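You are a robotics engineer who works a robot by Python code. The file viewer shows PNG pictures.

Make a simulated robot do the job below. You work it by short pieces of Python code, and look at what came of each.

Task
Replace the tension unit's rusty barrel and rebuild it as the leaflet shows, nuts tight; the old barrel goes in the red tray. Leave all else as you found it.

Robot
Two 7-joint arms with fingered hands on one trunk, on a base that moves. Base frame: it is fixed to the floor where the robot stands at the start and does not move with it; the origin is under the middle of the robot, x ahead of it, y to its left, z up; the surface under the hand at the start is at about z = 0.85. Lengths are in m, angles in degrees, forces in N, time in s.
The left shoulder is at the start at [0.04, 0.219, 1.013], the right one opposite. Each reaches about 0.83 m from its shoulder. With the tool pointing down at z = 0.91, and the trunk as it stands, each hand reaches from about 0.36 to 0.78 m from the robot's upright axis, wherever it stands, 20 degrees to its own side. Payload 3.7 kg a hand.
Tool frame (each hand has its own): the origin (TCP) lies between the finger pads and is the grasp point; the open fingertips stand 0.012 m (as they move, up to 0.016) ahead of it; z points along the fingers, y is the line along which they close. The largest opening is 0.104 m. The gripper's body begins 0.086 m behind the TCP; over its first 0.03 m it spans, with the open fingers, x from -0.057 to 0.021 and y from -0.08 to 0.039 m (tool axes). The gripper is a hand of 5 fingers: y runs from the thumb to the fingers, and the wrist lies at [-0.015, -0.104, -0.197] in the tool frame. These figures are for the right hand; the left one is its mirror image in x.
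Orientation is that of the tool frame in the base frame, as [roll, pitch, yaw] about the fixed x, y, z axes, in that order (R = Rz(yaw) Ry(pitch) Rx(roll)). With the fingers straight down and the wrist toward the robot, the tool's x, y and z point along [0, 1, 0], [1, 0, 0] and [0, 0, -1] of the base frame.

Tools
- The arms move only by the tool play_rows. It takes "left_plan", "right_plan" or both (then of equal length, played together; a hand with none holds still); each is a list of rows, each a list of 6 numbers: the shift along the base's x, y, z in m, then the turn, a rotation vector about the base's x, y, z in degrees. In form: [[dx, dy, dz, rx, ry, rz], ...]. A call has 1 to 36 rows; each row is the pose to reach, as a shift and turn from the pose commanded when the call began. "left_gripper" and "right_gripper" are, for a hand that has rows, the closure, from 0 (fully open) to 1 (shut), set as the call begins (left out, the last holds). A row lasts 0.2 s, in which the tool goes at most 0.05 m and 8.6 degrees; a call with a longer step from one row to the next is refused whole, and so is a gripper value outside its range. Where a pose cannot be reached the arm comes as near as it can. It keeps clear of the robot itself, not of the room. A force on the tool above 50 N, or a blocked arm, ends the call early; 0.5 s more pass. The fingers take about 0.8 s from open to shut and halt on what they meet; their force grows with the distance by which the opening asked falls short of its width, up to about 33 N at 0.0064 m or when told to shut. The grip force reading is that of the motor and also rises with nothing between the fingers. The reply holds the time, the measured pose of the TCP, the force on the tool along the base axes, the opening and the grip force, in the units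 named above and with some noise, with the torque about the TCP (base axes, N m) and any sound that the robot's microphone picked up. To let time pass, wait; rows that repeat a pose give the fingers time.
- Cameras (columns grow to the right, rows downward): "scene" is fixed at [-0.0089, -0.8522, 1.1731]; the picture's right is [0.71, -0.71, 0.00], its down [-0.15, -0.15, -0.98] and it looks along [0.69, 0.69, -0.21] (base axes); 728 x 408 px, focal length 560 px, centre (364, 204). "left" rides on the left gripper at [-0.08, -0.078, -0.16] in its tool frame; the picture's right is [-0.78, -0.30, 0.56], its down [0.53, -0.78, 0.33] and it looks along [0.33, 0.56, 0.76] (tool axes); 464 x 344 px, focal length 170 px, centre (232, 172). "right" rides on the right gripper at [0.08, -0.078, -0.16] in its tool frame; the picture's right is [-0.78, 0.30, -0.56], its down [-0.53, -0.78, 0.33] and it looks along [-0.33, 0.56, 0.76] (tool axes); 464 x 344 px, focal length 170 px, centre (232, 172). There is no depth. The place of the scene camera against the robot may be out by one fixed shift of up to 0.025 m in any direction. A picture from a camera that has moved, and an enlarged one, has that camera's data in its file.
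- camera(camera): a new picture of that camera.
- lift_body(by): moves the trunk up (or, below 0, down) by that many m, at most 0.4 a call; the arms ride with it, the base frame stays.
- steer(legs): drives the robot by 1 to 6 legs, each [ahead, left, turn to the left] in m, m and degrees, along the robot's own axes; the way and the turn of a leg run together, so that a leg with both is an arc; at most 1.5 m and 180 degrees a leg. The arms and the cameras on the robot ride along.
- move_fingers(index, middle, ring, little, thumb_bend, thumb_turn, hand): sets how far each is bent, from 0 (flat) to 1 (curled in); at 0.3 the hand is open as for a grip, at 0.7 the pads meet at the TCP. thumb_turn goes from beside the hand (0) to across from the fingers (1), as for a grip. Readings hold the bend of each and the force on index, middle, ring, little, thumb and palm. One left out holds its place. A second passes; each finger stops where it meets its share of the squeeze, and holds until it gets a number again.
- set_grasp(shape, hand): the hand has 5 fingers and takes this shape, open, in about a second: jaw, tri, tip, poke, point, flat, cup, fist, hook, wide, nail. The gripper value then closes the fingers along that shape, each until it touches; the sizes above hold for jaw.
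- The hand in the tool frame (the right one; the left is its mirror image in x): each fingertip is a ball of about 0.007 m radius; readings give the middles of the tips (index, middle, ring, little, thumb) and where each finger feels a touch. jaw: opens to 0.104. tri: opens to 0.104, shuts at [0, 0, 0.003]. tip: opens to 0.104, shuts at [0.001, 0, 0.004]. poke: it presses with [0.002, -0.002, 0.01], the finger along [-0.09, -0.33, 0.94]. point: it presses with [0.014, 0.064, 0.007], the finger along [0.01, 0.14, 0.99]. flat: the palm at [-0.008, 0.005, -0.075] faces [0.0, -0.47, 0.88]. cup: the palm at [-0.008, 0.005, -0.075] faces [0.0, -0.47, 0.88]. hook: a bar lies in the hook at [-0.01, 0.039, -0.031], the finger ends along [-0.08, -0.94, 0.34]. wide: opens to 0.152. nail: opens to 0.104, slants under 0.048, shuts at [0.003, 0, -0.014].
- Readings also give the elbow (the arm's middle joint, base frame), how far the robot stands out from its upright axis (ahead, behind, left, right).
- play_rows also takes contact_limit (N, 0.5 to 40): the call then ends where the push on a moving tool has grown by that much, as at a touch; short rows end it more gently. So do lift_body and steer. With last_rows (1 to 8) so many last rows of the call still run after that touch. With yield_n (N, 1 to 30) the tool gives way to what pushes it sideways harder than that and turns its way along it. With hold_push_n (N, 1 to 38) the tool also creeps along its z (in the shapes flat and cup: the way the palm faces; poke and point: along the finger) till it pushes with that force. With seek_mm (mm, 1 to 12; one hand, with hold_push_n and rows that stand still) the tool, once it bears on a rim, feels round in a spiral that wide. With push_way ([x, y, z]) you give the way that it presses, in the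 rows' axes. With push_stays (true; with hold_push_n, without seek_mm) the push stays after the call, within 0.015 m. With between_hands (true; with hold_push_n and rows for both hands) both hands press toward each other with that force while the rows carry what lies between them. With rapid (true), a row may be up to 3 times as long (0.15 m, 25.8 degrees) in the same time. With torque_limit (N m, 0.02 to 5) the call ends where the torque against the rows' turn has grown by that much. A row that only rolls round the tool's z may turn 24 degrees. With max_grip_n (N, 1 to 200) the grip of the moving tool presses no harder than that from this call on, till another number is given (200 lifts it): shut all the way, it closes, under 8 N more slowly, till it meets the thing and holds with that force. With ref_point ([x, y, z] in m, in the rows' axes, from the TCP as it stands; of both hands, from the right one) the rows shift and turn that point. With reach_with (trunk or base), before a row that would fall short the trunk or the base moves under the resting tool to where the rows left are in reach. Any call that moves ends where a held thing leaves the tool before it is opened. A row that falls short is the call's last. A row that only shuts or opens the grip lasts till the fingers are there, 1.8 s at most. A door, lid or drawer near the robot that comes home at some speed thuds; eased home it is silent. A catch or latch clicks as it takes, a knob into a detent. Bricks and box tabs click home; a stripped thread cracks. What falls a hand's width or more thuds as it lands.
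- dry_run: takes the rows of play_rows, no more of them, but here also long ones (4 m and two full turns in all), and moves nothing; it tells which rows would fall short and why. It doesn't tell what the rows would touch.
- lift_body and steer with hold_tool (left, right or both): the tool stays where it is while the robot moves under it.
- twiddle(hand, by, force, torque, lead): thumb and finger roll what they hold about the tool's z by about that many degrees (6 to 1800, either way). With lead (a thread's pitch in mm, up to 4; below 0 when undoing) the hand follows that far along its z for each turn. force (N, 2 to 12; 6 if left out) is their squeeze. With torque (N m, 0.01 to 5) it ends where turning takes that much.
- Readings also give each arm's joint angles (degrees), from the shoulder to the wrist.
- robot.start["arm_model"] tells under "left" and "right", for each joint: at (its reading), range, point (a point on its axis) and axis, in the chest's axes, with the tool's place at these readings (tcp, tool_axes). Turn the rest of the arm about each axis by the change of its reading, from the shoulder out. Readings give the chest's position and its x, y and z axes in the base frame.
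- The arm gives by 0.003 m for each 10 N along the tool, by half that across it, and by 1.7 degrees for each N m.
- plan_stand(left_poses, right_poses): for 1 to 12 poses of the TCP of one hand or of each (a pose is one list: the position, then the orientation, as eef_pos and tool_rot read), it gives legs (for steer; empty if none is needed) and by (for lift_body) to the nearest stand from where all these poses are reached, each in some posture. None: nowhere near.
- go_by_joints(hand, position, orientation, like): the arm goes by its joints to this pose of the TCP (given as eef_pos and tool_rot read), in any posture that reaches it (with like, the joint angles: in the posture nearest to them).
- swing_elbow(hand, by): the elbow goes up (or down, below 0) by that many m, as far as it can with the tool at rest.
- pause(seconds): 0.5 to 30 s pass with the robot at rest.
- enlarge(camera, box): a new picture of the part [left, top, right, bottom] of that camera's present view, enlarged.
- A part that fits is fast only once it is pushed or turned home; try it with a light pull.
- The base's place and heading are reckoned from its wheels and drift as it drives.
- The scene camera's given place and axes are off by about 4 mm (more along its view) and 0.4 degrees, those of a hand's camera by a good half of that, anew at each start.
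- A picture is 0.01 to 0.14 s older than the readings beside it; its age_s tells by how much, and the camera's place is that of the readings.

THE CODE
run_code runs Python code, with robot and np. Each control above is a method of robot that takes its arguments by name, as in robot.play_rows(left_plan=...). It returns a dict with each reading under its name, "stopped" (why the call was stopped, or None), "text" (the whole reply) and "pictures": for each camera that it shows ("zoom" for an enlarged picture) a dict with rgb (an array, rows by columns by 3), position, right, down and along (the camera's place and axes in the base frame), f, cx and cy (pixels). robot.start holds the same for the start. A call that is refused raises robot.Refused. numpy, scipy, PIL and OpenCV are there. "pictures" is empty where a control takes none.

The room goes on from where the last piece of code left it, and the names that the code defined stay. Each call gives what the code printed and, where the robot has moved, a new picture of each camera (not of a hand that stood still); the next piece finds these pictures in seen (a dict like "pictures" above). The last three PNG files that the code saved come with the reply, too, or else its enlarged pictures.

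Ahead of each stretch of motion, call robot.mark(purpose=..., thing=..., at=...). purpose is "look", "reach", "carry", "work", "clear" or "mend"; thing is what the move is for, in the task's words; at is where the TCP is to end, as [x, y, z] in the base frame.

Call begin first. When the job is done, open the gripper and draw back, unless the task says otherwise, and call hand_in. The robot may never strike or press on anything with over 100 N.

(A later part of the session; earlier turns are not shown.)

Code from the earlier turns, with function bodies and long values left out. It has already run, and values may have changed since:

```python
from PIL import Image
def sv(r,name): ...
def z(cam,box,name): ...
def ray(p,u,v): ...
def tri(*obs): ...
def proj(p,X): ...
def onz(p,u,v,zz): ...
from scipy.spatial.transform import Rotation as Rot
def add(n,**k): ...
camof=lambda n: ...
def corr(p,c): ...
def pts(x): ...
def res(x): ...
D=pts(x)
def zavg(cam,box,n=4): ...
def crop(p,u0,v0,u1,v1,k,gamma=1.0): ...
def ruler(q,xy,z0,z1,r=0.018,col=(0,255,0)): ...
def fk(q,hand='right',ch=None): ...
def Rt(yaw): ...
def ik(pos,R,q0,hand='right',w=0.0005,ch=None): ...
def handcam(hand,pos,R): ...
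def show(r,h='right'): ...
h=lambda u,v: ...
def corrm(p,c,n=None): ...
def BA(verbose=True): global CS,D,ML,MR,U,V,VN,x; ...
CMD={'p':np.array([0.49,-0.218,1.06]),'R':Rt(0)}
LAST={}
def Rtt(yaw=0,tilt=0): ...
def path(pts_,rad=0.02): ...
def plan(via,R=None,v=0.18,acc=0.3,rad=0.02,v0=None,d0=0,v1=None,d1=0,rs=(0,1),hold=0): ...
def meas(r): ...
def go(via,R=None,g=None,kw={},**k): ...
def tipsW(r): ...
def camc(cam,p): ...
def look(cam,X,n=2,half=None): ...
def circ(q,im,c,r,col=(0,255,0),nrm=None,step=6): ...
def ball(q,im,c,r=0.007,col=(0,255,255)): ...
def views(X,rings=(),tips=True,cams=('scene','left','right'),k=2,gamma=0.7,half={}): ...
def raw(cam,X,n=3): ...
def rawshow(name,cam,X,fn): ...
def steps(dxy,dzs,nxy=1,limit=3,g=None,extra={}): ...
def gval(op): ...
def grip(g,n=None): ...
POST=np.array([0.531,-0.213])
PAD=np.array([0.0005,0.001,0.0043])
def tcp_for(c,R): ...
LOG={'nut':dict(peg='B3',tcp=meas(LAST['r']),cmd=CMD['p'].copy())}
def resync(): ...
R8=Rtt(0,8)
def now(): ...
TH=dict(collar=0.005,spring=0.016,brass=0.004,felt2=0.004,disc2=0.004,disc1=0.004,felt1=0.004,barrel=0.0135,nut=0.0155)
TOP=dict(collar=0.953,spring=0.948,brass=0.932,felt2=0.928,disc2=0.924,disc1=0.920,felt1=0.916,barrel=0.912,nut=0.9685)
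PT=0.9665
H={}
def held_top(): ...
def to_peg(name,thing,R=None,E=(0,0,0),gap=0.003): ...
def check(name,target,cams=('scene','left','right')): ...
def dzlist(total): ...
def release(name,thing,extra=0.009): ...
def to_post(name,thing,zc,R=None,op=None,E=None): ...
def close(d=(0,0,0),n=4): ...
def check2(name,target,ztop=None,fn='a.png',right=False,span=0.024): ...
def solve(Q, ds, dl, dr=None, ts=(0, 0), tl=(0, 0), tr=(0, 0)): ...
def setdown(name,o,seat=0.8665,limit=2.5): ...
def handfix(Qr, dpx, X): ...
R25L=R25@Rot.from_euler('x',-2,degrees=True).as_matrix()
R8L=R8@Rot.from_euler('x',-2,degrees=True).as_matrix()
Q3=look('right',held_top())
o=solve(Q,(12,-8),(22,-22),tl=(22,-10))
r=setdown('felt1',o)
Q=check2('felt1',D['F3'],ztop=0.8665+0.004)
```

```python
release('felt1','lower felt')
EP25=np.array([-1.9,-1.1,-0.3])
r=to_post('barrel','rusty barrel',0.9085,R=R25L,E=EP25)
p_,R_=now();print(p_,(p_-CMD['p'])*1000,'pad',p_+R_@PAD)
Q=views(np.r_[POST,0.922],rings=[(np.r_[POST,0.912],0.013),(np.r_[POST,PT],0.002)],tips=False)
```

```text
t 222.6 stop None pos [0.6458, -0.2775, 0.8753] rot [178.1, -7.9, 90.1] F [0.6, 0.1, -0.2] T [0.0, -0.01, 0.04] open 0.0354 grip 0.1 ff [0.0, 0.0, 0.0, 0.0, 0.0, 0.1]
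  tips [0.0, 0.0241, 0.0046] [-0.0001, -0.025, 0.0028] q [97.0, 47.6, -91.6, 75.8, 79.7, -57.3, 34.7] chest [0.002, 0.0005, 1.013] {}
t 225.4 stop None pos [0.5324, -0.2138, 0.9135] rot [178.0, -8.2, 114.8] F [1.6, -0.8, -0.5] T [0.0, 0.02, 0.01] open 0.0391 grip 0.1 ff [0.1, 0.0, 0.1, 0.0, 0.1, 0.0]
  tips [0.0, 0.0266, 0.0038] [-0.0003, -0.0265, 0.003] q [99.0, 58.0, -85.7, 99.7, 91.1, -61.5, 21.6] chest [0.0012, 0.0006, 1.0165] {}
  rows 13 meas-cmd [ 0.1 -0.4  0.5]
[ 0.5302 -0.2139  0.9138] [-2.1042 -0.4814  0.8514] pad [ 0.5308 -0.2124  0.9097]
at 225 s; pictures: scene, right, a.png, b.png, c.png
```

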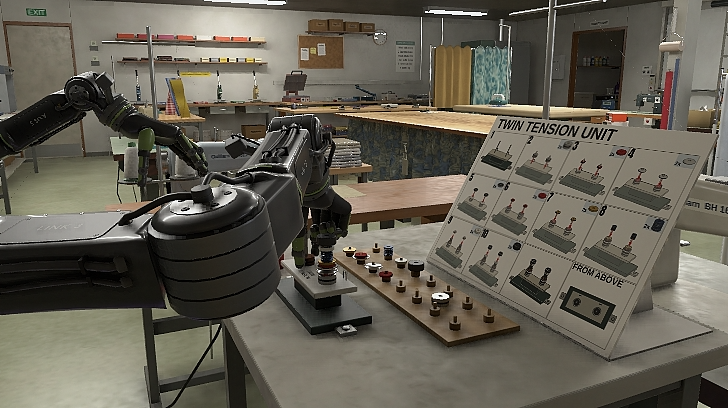

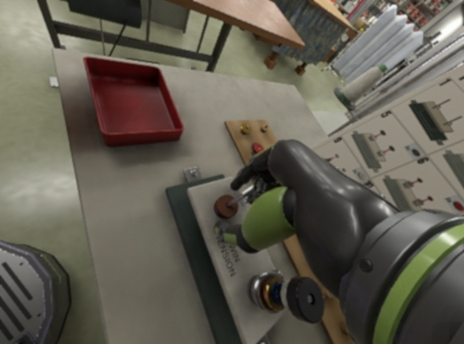

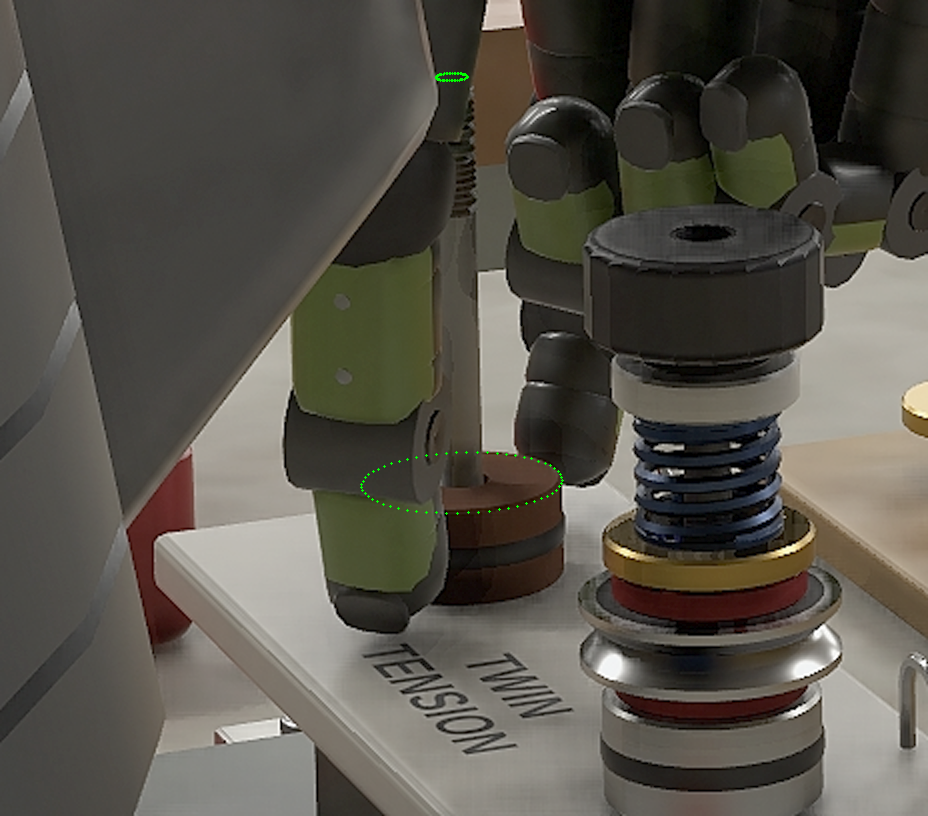

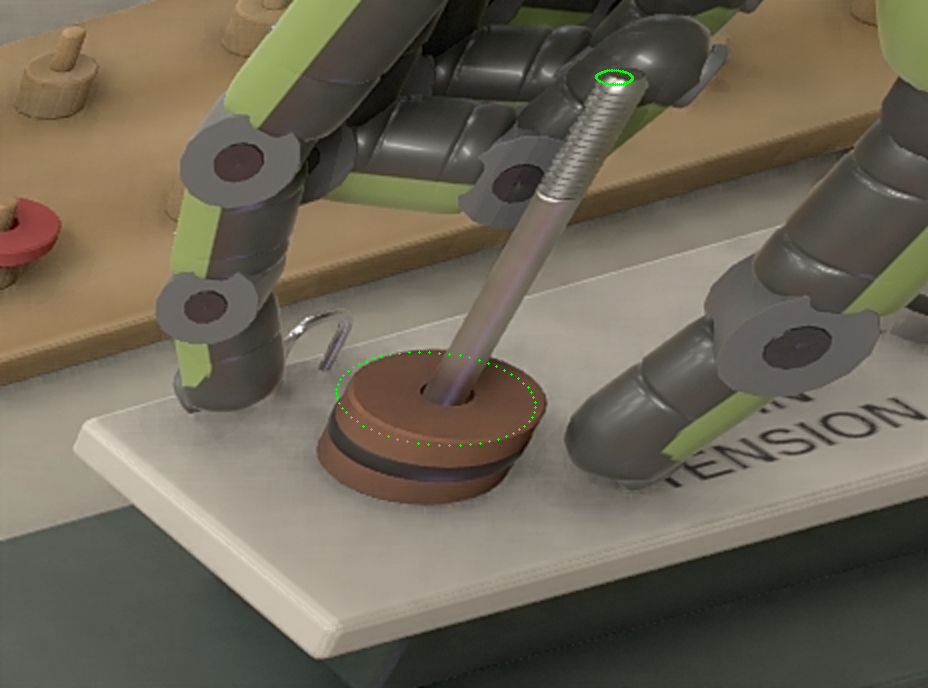

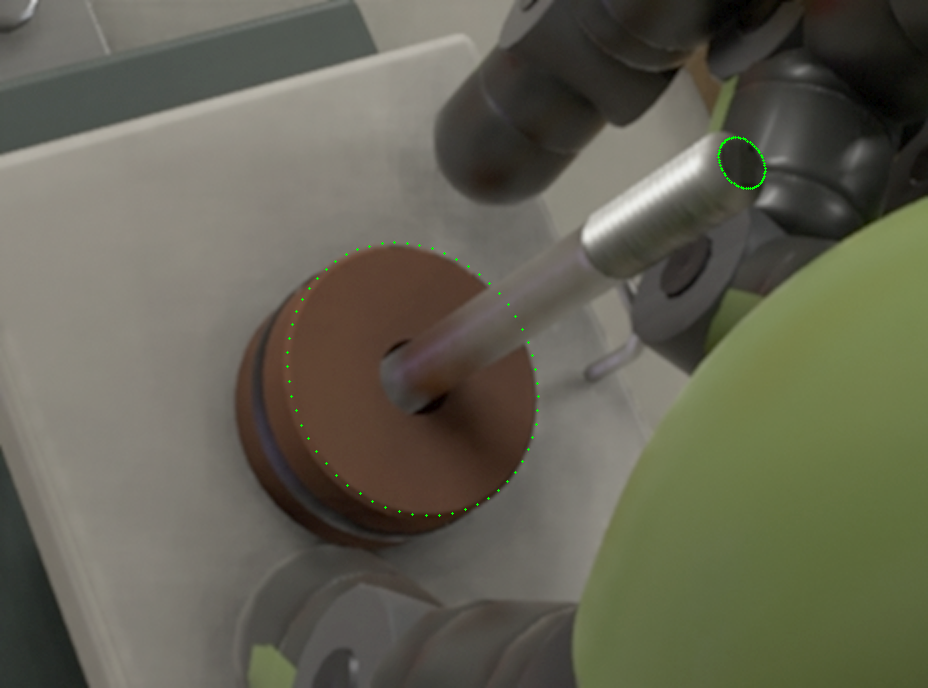

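```python
r=close((0,0,0),n=5)
assert min(r['right_finger forces'][0],r['right_finger forces'][4])>2
LOG['barrel']=dict(cmd=CMD['p'].copy(),pose=now())
t=np.array([0.553,-0.025,0.8735])
robot.mark(purpose='carry',thing='rusty barrel',at=[0.553,-0.025,0.868])
zc=CMD['p'][2]+0.068+0.022;a=np.r_[CMD['p'][:2],zc];dd=t[:2]-a[:2];dd/=np.linalg.norm(dd)
r=go([a,np.r_[a[:2]+dd*0.06,zc],np.r_[t[:2],0.94],t],rad=[0.016,0.03,0.035],v0=0.06,d0=0.068,v1=0.04,d1=0.005)
if r['stopped'] is None:
    r=steps((0,0),[1.2]*7,limit=2)
Q=views(t-[0,0,0.01],tips=False,cams=('left','right'),half={'left':60,'right':60})
```

```text
t 226.7 stop None pos [0.5325, -0.2139, 0.9139] rot [178.0, -8.2, 114.8] F [-0.5, -0.4, -0.4] T [-0.01, 0.0, -0.01] open 0.0225 grip 4.9 ff [4.2, 0.0, 0.0, 0.0, 4.2, 0.0]
  tips [0.0001, 0.015, 0.0039] [-0.0002, -0.0211, 0.0031] q [99.0, 58.0, -85.6, 99.7, 91.1, -61.6, 21.6] chest [0.0012, 0.0007, 1.0165] {'right_touch': [[0.0015, 0.0099, 0.0042], None, None, None, [0.0002, -0.0144, 0.0034]]}
t 230.6 stop None pos [0.5524, -0.025, 0.8758] rot [178.0, -8.2, 114.8] F [-0.7, 0.7, -0.8] T [-0.01, 0.01, 0.04] open 0.0218 grip 5.3 ff [5.0, 0.0, 0.0, 0.1, 5.0, 0.1]
  tips [0.0001, 0.015, 0.0039] [-0.0007, -0.0203, 0.0033] q [99.2, 30.7, -92.9, 94.4, 76.4, -57.0, 48.0] chest [0.0018, 0.0011, 1.0114] {'right_touch': [[0.0015, 0.0109, 0.0033], None, None, None, [-0.0003, -0.0136, 0.0033]]}
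  rows 17 meas-cmd [-0.6  0.   2.3]
t 232.7 stop stopped in row 7 (right hand): the force on the tool changed by as much as was asked; the commanded pose now lies on the row's line, as far along as the tool got pos [0.552, -0.0252, 0.8674] rot [178.0, -8.1, 114.8] F [0.1, -0.7, 0.4] T [-0.06, 0.0, 0.03] open 0.0221 grip 4.5 ff [5.0, 0.1, 0.0, 0.0, 5.2, 0.1]
  tips [0.0001, 0.015, 0.0039] [0.0007, -0.0203, 0.0028] q [98.5, 30.8, -93.1, 94.5, 75.5, -56.6, 48.3] chest [0.0017, 0.0012, 1.0114] {'right_touch': [[0.0008, 0.0111, 0.0043], None, None, None, [0.0003, -0.014, 0.0031]]}
  moved [-0.4 -0.2 -8.4] asked [ 0.   0.  -8.4] None
at 233 s; pictures: scene, right, a.png, b.png
```

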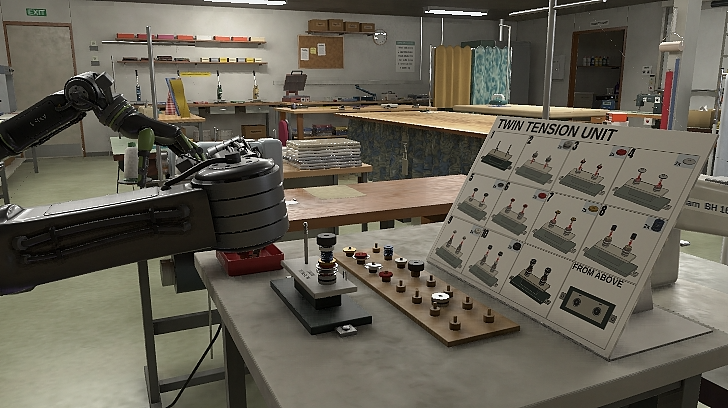

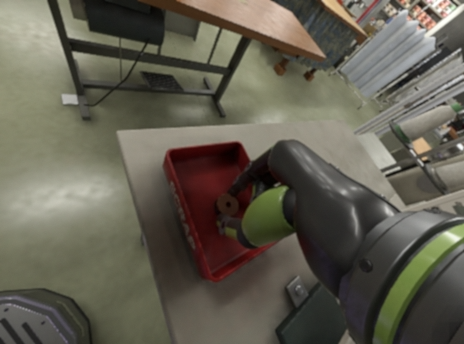

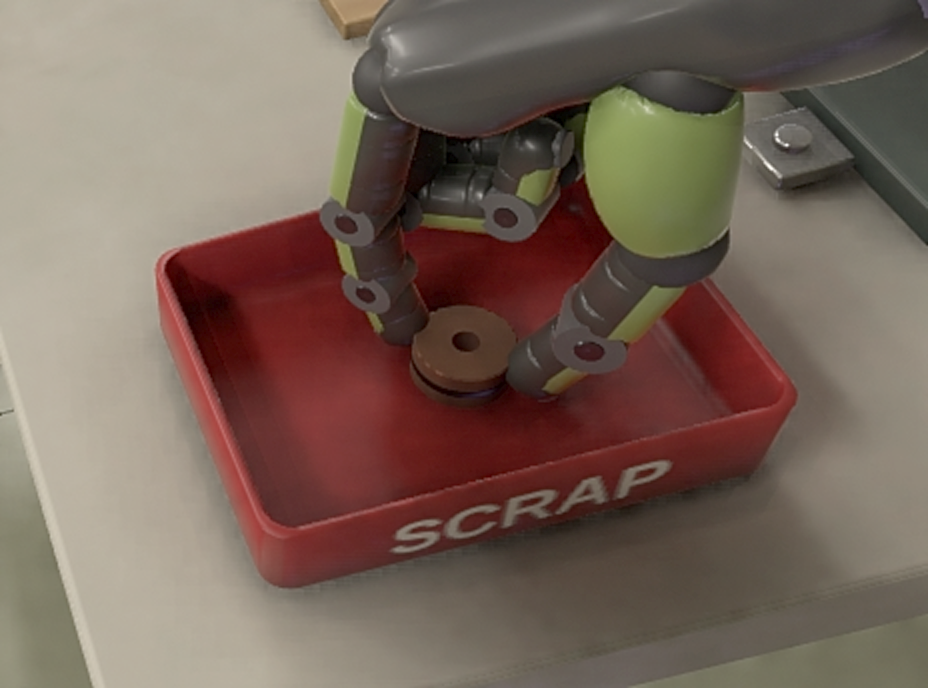

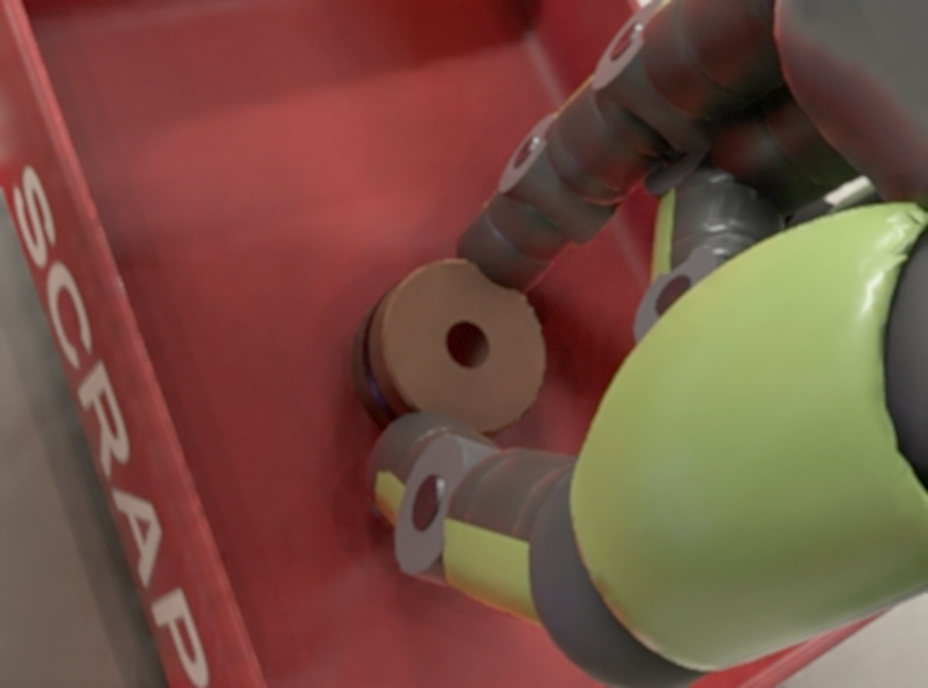

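```python
CMD['p']=np.array([0.553,-0.025,0.867]);CMD['R']=R25L
robot.mark(purpose='clear',thing='rusty barrel',at=[0.553,-0.025,0.91])
grip(gval(0.036))
RN=Rtt(-20,8)@Rot.from_euler('x',-2,degrees=True).as_matrix()
t=tcp_for(np.r_[D['NB'][:2],D['NB'][2]-0.0033],RN)-np.array([-1.0,-0.3,0.0])/1000
via=[np.r_[CMD['p'][:2],0.94],(0.625,-0.19,0.985),np.r_[t[:2],0.945],t]
kw=dict(rad=[0.04,0.08,0.04],rs=(0.12,0.8),v0=0.06,d0=0.008,v1=0.04,d1=0.012,hold=1)
print(robot.dry_run(right_plan=plan(via,RN,**kw))['text'][:120])
robot.mark(purpose='reach',thing='new barrel',at=t.tolist())
r=go(via,RN,**kw)
p_,R_=now();print(p_,(p_-CMD['p'])*1000,'pad',p_+R_@PAD,D['NB'])
Q=views(D['NB']+[0,0,0.004],rings=[(D['NB'],0.013),(D['NB'],0.0035)],tips=False)
```

```text
t 234.6 stop None pos [0.5526, -0.0253, 0.868] rot [178.0, -8.1, 114.8] F [0.6, 0.1, 0.0] T [-0.02, -0.01, -0.01] open 0.0381 grip 0.0 ff [0.0, 0.0, 0.1, 0.0, 0.0, 0.1]
  tips [0.0002, 0.0257, 0.0046] [-0.0008, -0.027, 0.0036] q [98.4, 30.9, -93.1, 94.7, 75.5, -56.5, 48.3] chest [0.0018, 0.0011, 1.0114] {}
every row is in reach
right fingertips at the last pose, as now bent (base frame): [[0.654, -0.409, 0.868], [0.62, -0.41
t 239.4 stop None pos [0.6295, -0.4005, 0.8715] rot [178.1, -8.0, 70.3] F [-0.7, -0.2, -0.6] T [0.01, 0.0, 0.0] open 0.0381 grip 0.1 ff [0.0, 0.0, 0.0, 0.0, 0.1, 0.1]
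  tips [0.0002, 0.0257, 0.0046] [-0.0008, -0.027, 0.0036] q [98.9, 57.3, -94.3, 75.8, 73.3, -59.8, 45.9] chest [0.0009, -0.0005, 1.01] {}
  rows 20 meas-cmd [0.1 0.3 0.2]
[ 0.6283 -0.4001  0.8709] [-1.067   0.6274 -0.3397] pad [ 0.6297 -0.3995  0.8668] [ 0.6298 -0.4004  0.8704]
at 239 s; pictures: scene, right, a.png, b.png, c.png
```

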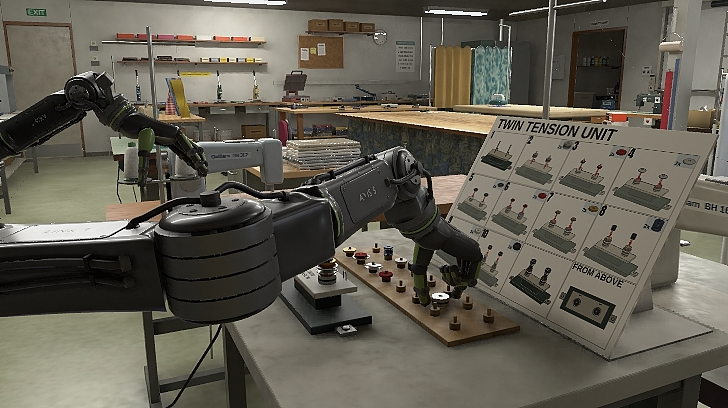

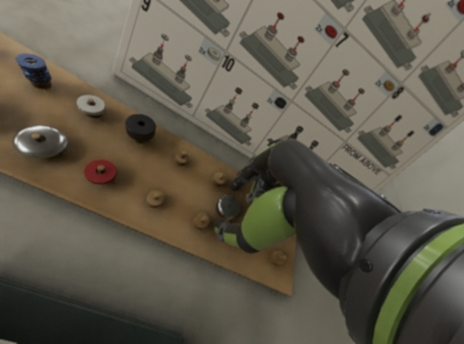

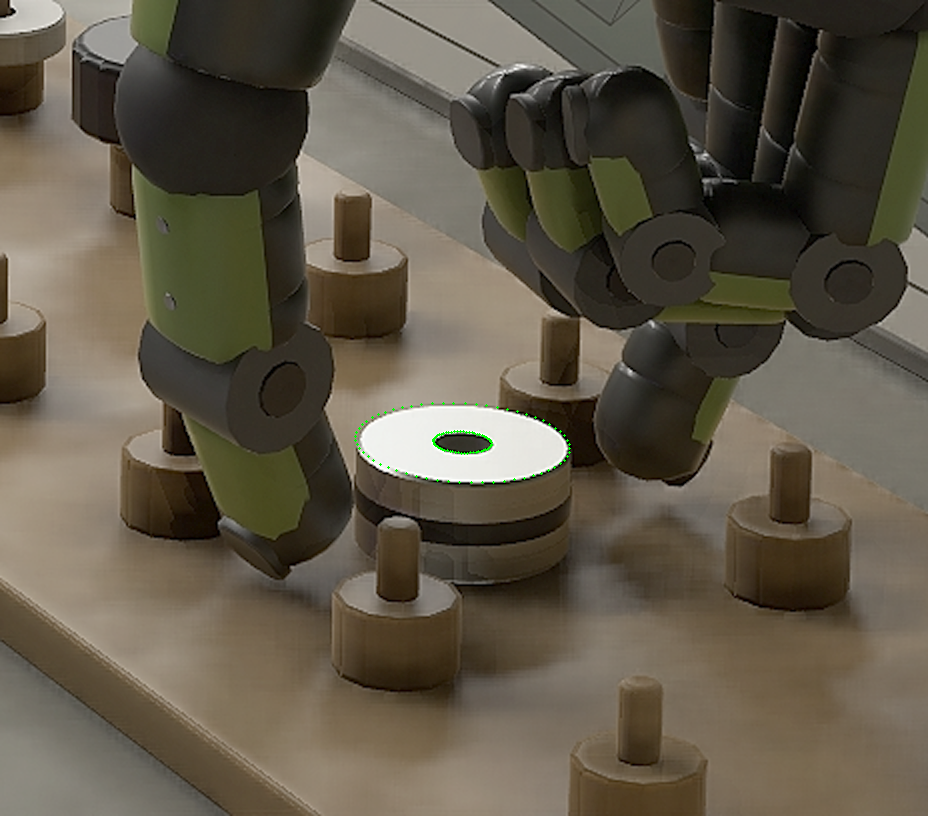

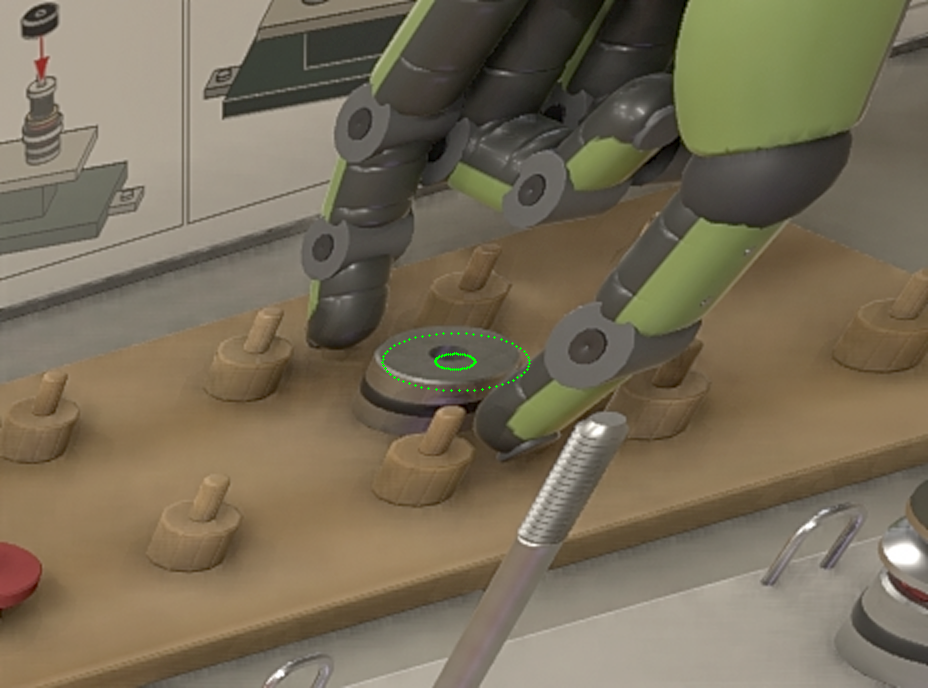

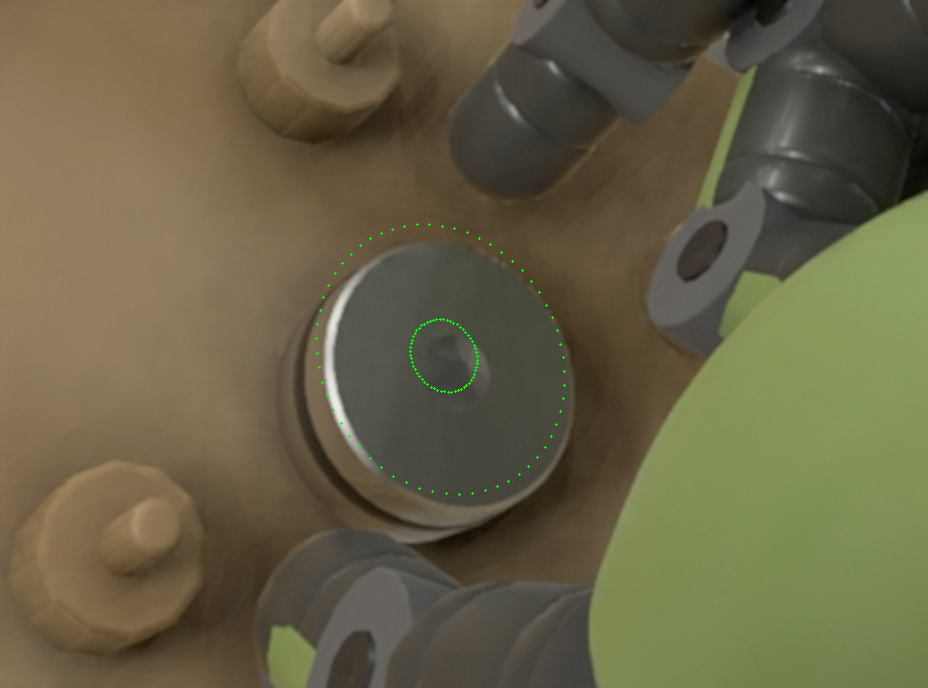

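```python
print(handfix(Q['right'],(11,17),D['NB'])*1000)
r=close((-1.0,-1.6,0),n=5)
p_,R_=now();print(p_,(p_-CMD['p'])*1000,'pad',p_+R_@PAD,D['NB'])
Q=views(D['NB']+[0,0,0.004],rings=[(D['NB'],0.013),(D['NB'],0.0035)],tips=False,cams=('scene','right'))
print(proj(Q['right'],D['NB']))
```

```text
[1.5042 1.1525 0.    ]
t 240.7 stop None pos [0.6282, -0.4012, 0.8709] rot [178.1, -8.0, 70.3] F [1.0, 0.2, 0.9] T [0.04, 0.03, 0.04] open 0.0214 grip 4.4 ff [4.2, 0.0, 0.0, 0.0, 4.2, 0.1]
  tips [-0.0003, 0.0155, 0.0044] [0.0002, -0.0196, 0.003] q [99.0, 57.7, -94.2, 76.1, 73.3, -59.9, 45.8] chest [0.001, -0.0005, 1.01] {'right_touch': [[0.0015, 0.0118, 0.0041], None, None, None, [0.0001, -0.0134, 0.0031]]}
[ 0.6275 -0.4018  0.8715] [-0.8556  0.5543  0.251 ] pad [ 0.629  -0.4012  0.8674] [ 0.6298 -0.4004  0.8704]
[443.0568 359.406 ]
at 241 s; pictures: scene, right, a.png, b.png
```

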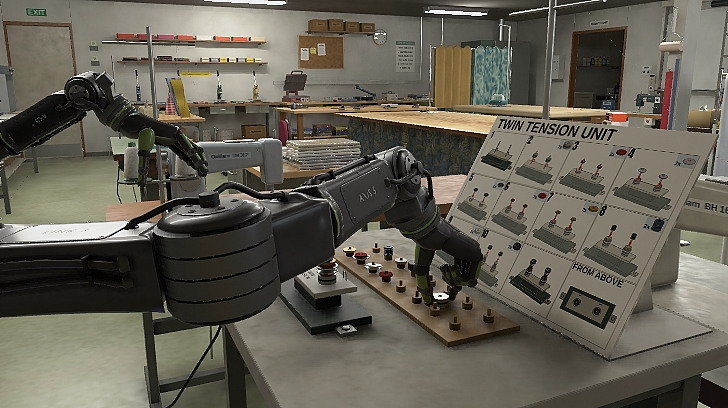

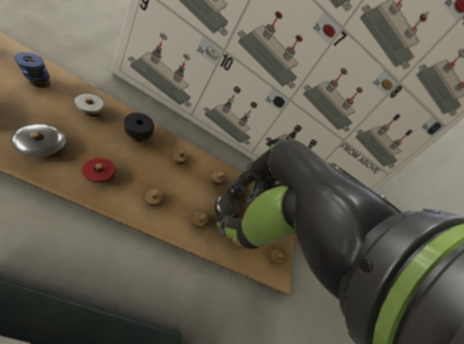

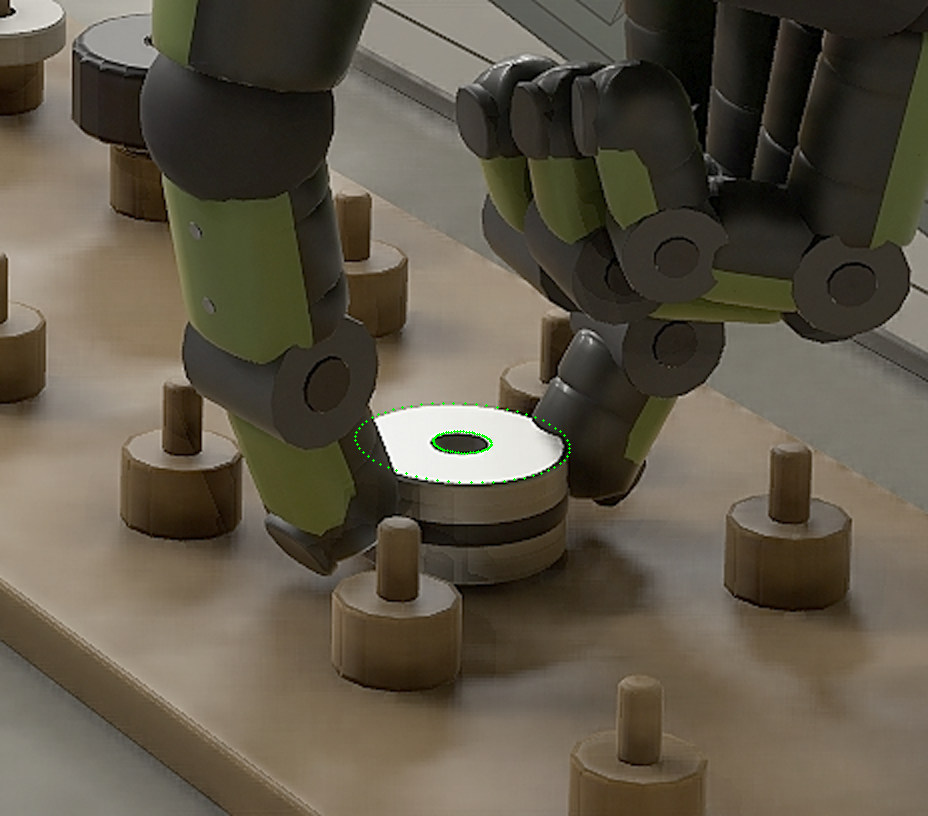

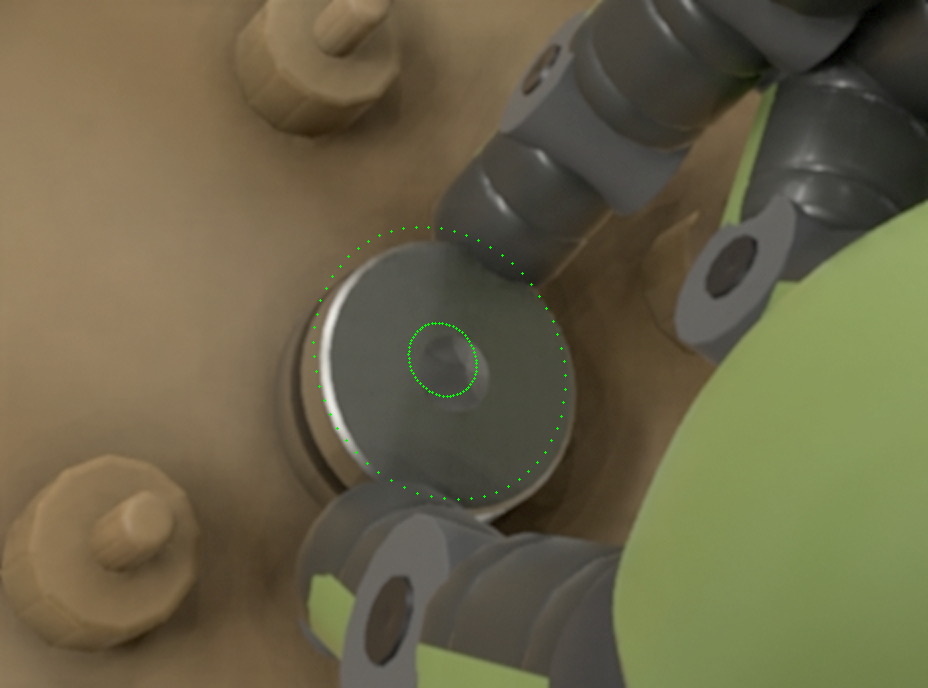

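```python
def set_off(Qr,uv,ztop):
    p_,R_=now();H['off']=R_.T@(onz(Qr,uv[0],uv[1],ztop)-p_);print('part top in tool',H['off']*1000)
PTOP=np.r_[POST,PT]
def over_post(name,thing,R,E,gap=0.0028,seat=None):
    t=PTOP+[0,0,gap+TH[name]]-R@H['off']-np.array(E)/1000
    robot.mark(purpose='carry',thing=thing,at=(t-[0,0,PT+gap+TH[name]-TOP[name]]).tolist())
    dd=CMD['p'][:2]-t[:2];dd/=np.linalg.norm(dd);zc=t[2]+0.024
    via=[np.r_[CMD['p'][:2],0.93],np.r_[t[:2]+dd*0.05,zc],np.r_[t[:2],zc],t]
    return go(via,R,rad=[0.035,0.03,0.016],v=0.16,rs=(0.12,0.75),v0=0.045,d0=0.01,v1=0.035,d1=0.006,hold=1)
set_off(Q['right'],(453,372),0.8704)
r=over_post('barrel','new barrel',R25L,(-2.1,-0.6,0.3))
Q=check2('barrel',PTOP)
Q3=look('right',held_top());im=crop(Q3,0,0,464,344,2,0.7);Image.fromarray(im['rgb']).save('c.png');print((held_top()-PTOP)*1000)
```

```text
part top in tool [0.5731 0.9932 1.2543]
t 243.7 stop None pos [0.533, -0.2136, 0.9838] rot [178.1, -8.1, 114.8] F [-0.2, 0.8, -0.9] T [0.04, -0.02, -0.02] open 0.0222 grip 5.0 ff [4.5, 0.0, 0.1, 0.0, 4.7, 0.1]
  tips [-0.0003, 0.0155, 0.0044] [-0.0006, -0.0209, 0.0018] q [108.4, 54.6, -85.3, 93.9, 97.6, -69.5, 19.9] chest [0.0013, -0.0004, 1.0125] {'right_touch': [[0.0014, 0.0113, 0.0048], None, None, None, [-0.0005, -0.0137, 0.0023]]}
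  rows 14 meas-cmd [ 0.5 -0.1  0.2]
[ 1.5468  0.3086 16.802 ]
at 244 s; pictures: scene, right, a.png, b.png, c.png
```

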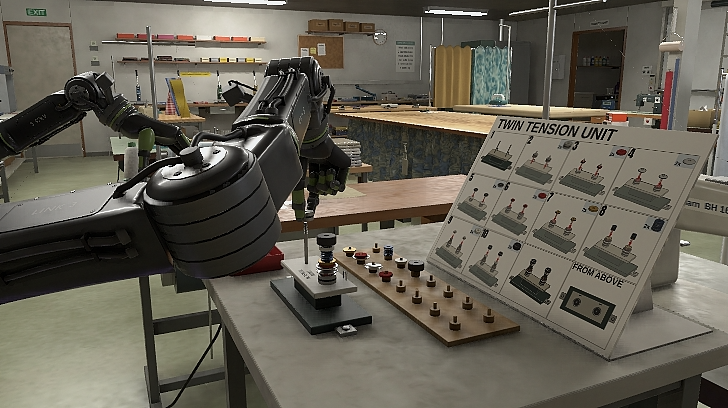

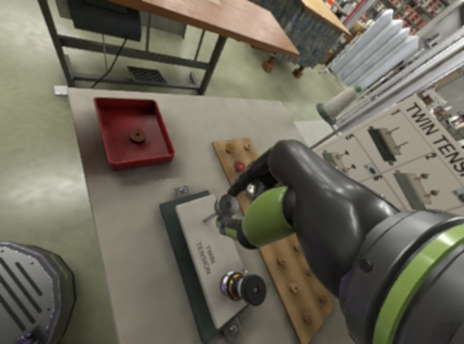

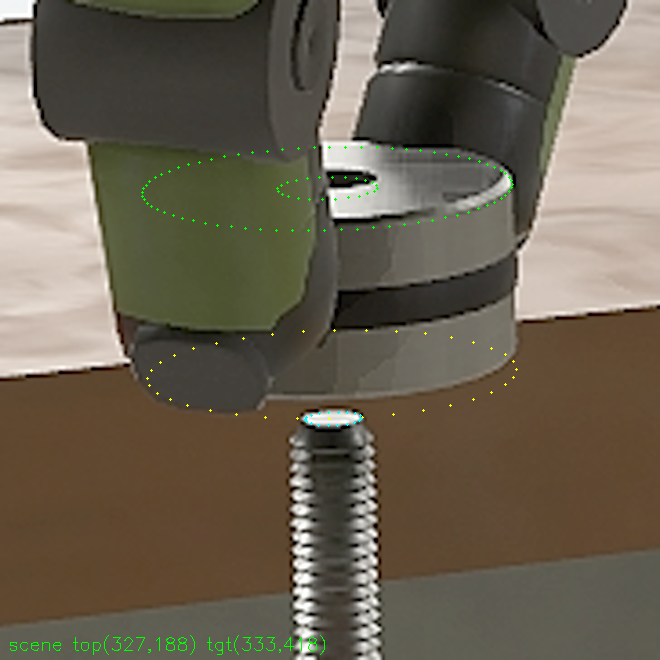

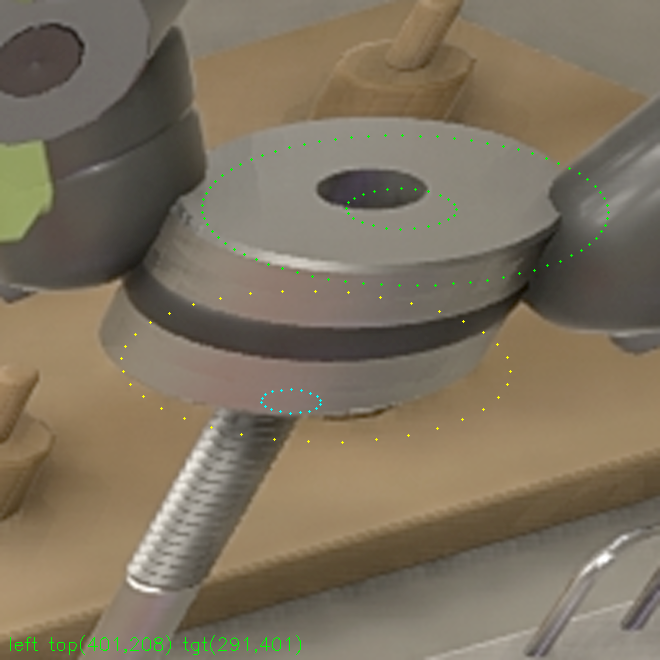

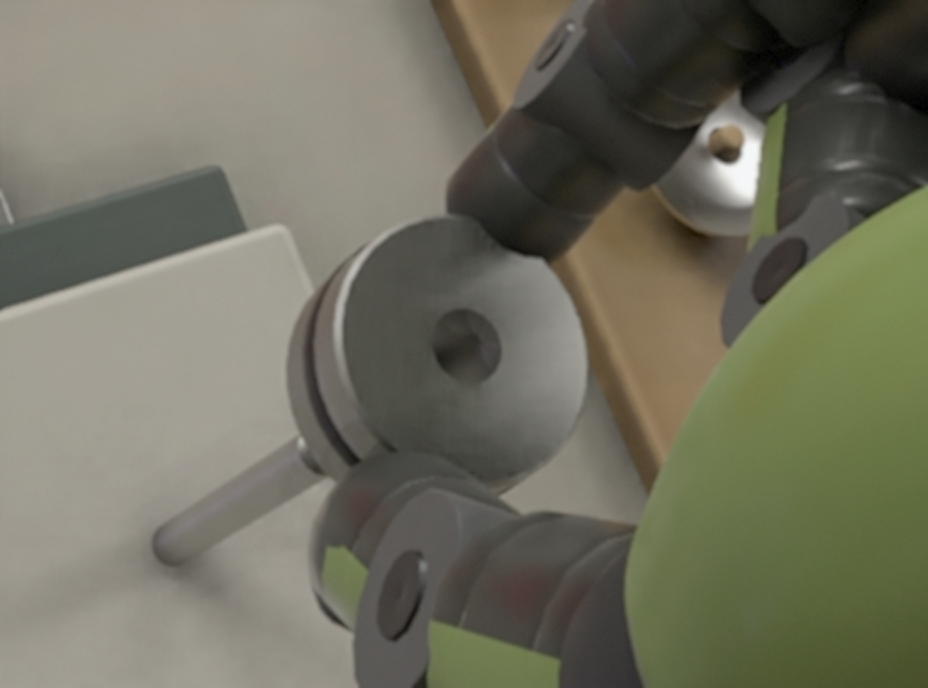

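```python
def solve2(Q,ds,dl,ts=(0,0),tl=(0,0)):
    c=H['c'];A=[];b=[]
    for cam,d,t in(('scene',ds,ts),('left',dl,tl)):
        q=Q[cam];J=np.array([(proj(q,c+e*0.001)-proj(q,c)) for e in np.eye(3)]).T
        up=J[:,2]/np.linalg.norm(J[:,2]);nrm=np.array([up[1],-up[0]]);dd=np.array(d,float)-np.array(t)
        A.append(nrm@J);b.append(nrm@dd)
        if cam=='scene':A.append(up@J);b.append(up@dd)
    o=np.linalg.solve(A,b);print('offset mm',o);H['top']=c+o/1000;return o
def thread_on(name,o,depth=9.0,limit=2.5):
    gap=(H['top'][2]-TH[name]-PT)*1000;print('gap',gap)
    n0=max(1,int(round((gap-0.5)/1.5)));lst=[(gap-0.5)/n0]*n0+[1.0,1.0,1.0]
    rest=depth-2.5;n1=int(np.ceil(rest/2.2));lst+=[rest/n1]*n1+[0,0]
    r=steps((-o[0],-o[1]),lst,nxy=1,limit=limit);H['top']=H['top']+[-o[0]/1000,-o[1]/1000,-sum(lst)/1000];return r
o=solve2(Q,(0,-10),(-23,-19),tl=(-26,0))
r=thread_on('barrel',o,depth=14)
Q=views(PTOP,rings=[(H['top'],0.013)],tips=False,cams=('scene','left','right'))
```

```text
offset mm [0.371  0.4315 0.5931]
gap 3.8951062621480625
t 246.5 stop None pos [0.532, -0.2133, 0.9672] rot [178.4, -8.1, 114.7] F [0.2, -0.6, -0.7] T [-0.02, 0.03, 0.01] open 0.0223 grip 5.3 ff [4.6, 0.0, 0.1, 0.1, 4.6, 0.0]
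  tips [-0.0003, 0.0155, 0.0044] [-0.0006, -0.0209, 0.0018] q [106.4, 55.7, -85.6, 95.6, 96.3, -67.5, 20.2] chest [0.0013, -0.0004, 1.0125] {'right_touch': [[0.0011, 0.0106, 0.0042], None, None, None, [0.0006, -0.0138, 0.003]]}
  moved [ -1.    0.3 -16.6] asked [ -0.4  -0.4 -17.9] [0.18, -0.25, -0.98]
at 247 s; pictures: scene, right, a.png, b.png, c.png
```

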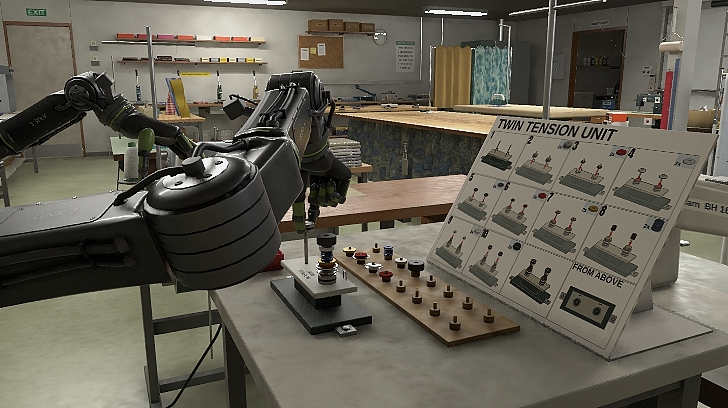

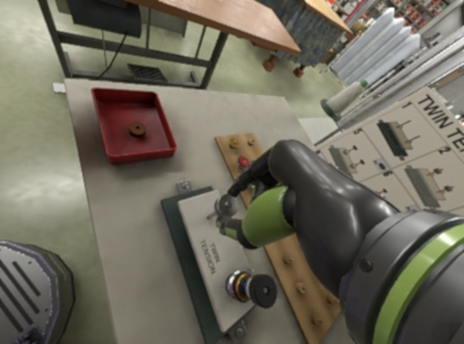

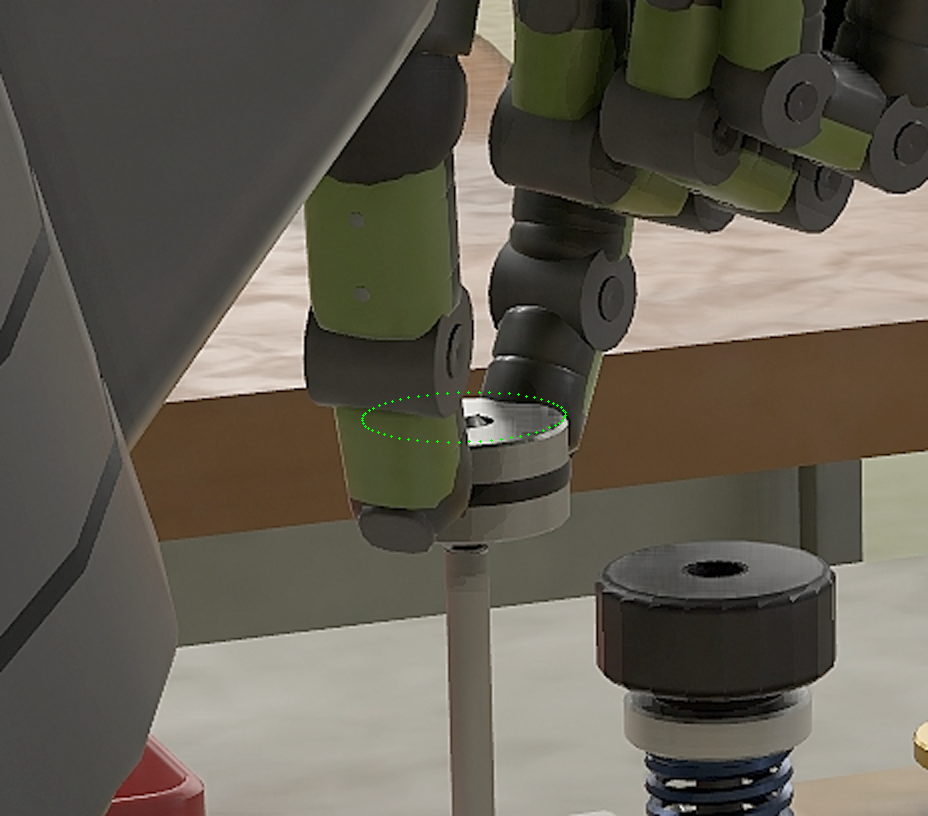

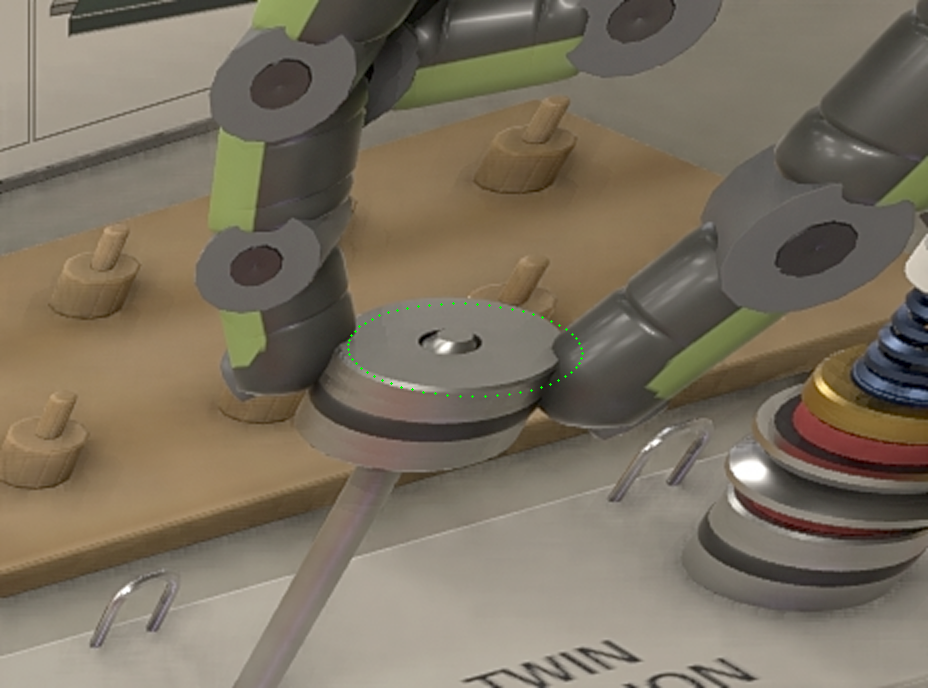

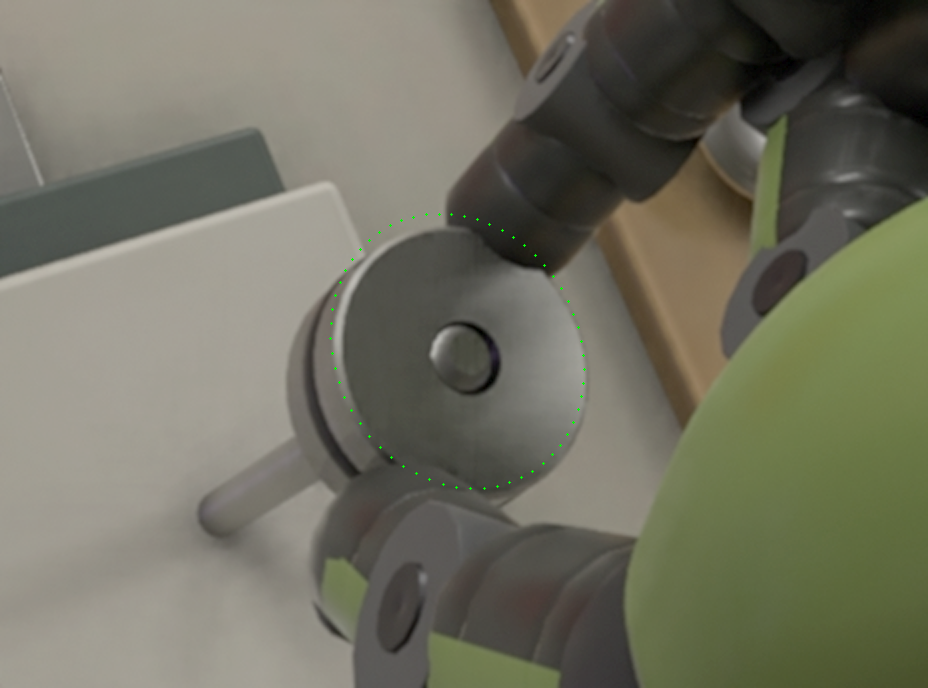

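```python
def steps(dxy,dzs,nxy=1,limit=3,g=None,extra={}):
    rows=[];zc=0
    for i,dz in enumerate(dzs):
        zc+=dz;f_=min(1,(i+1)/nxy)
        rows.append([dxy[0]*f_/1000,dxy[1]*f_/1000,-zc/1000,0,0,0])
    a=dict(extra)
    if limit:a['contact_limit']=limit
    if g is not None:a['right_gripper']=float(g)
    r0=LAST['r'];r=robot.play_rows(right_plan=rows,**a);LAST['r']=r
    if r['stopped'] is None: CMD['p']=CMD['p']+np.array(rows[-1][:3])
    elif 'row\'s line' in r['stopped']: CMD['p']=np.r_[CMD['p'][:2]+rows[-1][:2],(meas(r)[0][2]+now()[0][2])/2]
    else: CMD['p']=meas(r)[0]
    show(r);print('  moved',np.round((meas(r)[0]-meas(r0)[0])*1000,1),'asked',np.round(np.array(rows[-1][:3])*1000,1),r.get('right_mean force'))
    return r
def slide(name,dxy=(0,0),over=0.3,limit=3):
    tot=(H['top'][2]-TOP[name])*1000+over;tail=[2.0,1.2,0.6];mid=tot-sum(tail)-3;n=int(np.ceil(mid/4.9))
    return steps(dxy,[3]+[mid/n]*n+tail,limit=limit)
H['top'][2]=0.9655
r=slide('barrel')
Q=views(np.r_[POST,0.918],rings=[(np.r_[POST,0.912],0.013)],tips=False,cams=('scene','left'))
```

```text
t 250.7 stop stopped in row 14 (right hand): the force on the tool changed by as much as was asked; the commanded pose now lies on the row's line, as far along as the tool got pos [0.5307, -0.2126, 0.9138] rot [178.0, -8.1, 114.8] F [0.5, 0.6, 1.4] T [0.02, 0.0, -0.03] open 0.0229 grip 5.3 ff [5.2, 0.1, 0.0, 0.1, 4.6, 0.0]
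  tips [0.0002, 0.0157, 0.0035] [0.001, -0.0195, 0.0015] q [103.0, 57.9, -89.9, 99.5, 93.1, -60.6, 21.3] chest [0.0021, -0.0013, 1.0092] {'right_touch': [[0.0012, 0.0106, 0.0038], None, None, None, [-0.0002, -0.0135, 0.0022]]}
  moved [ -1.3   0.7 -53.4] asked [  0.    0.  -53.8] None
at 251 s; pictures: scene, right, a.png, b.png
```

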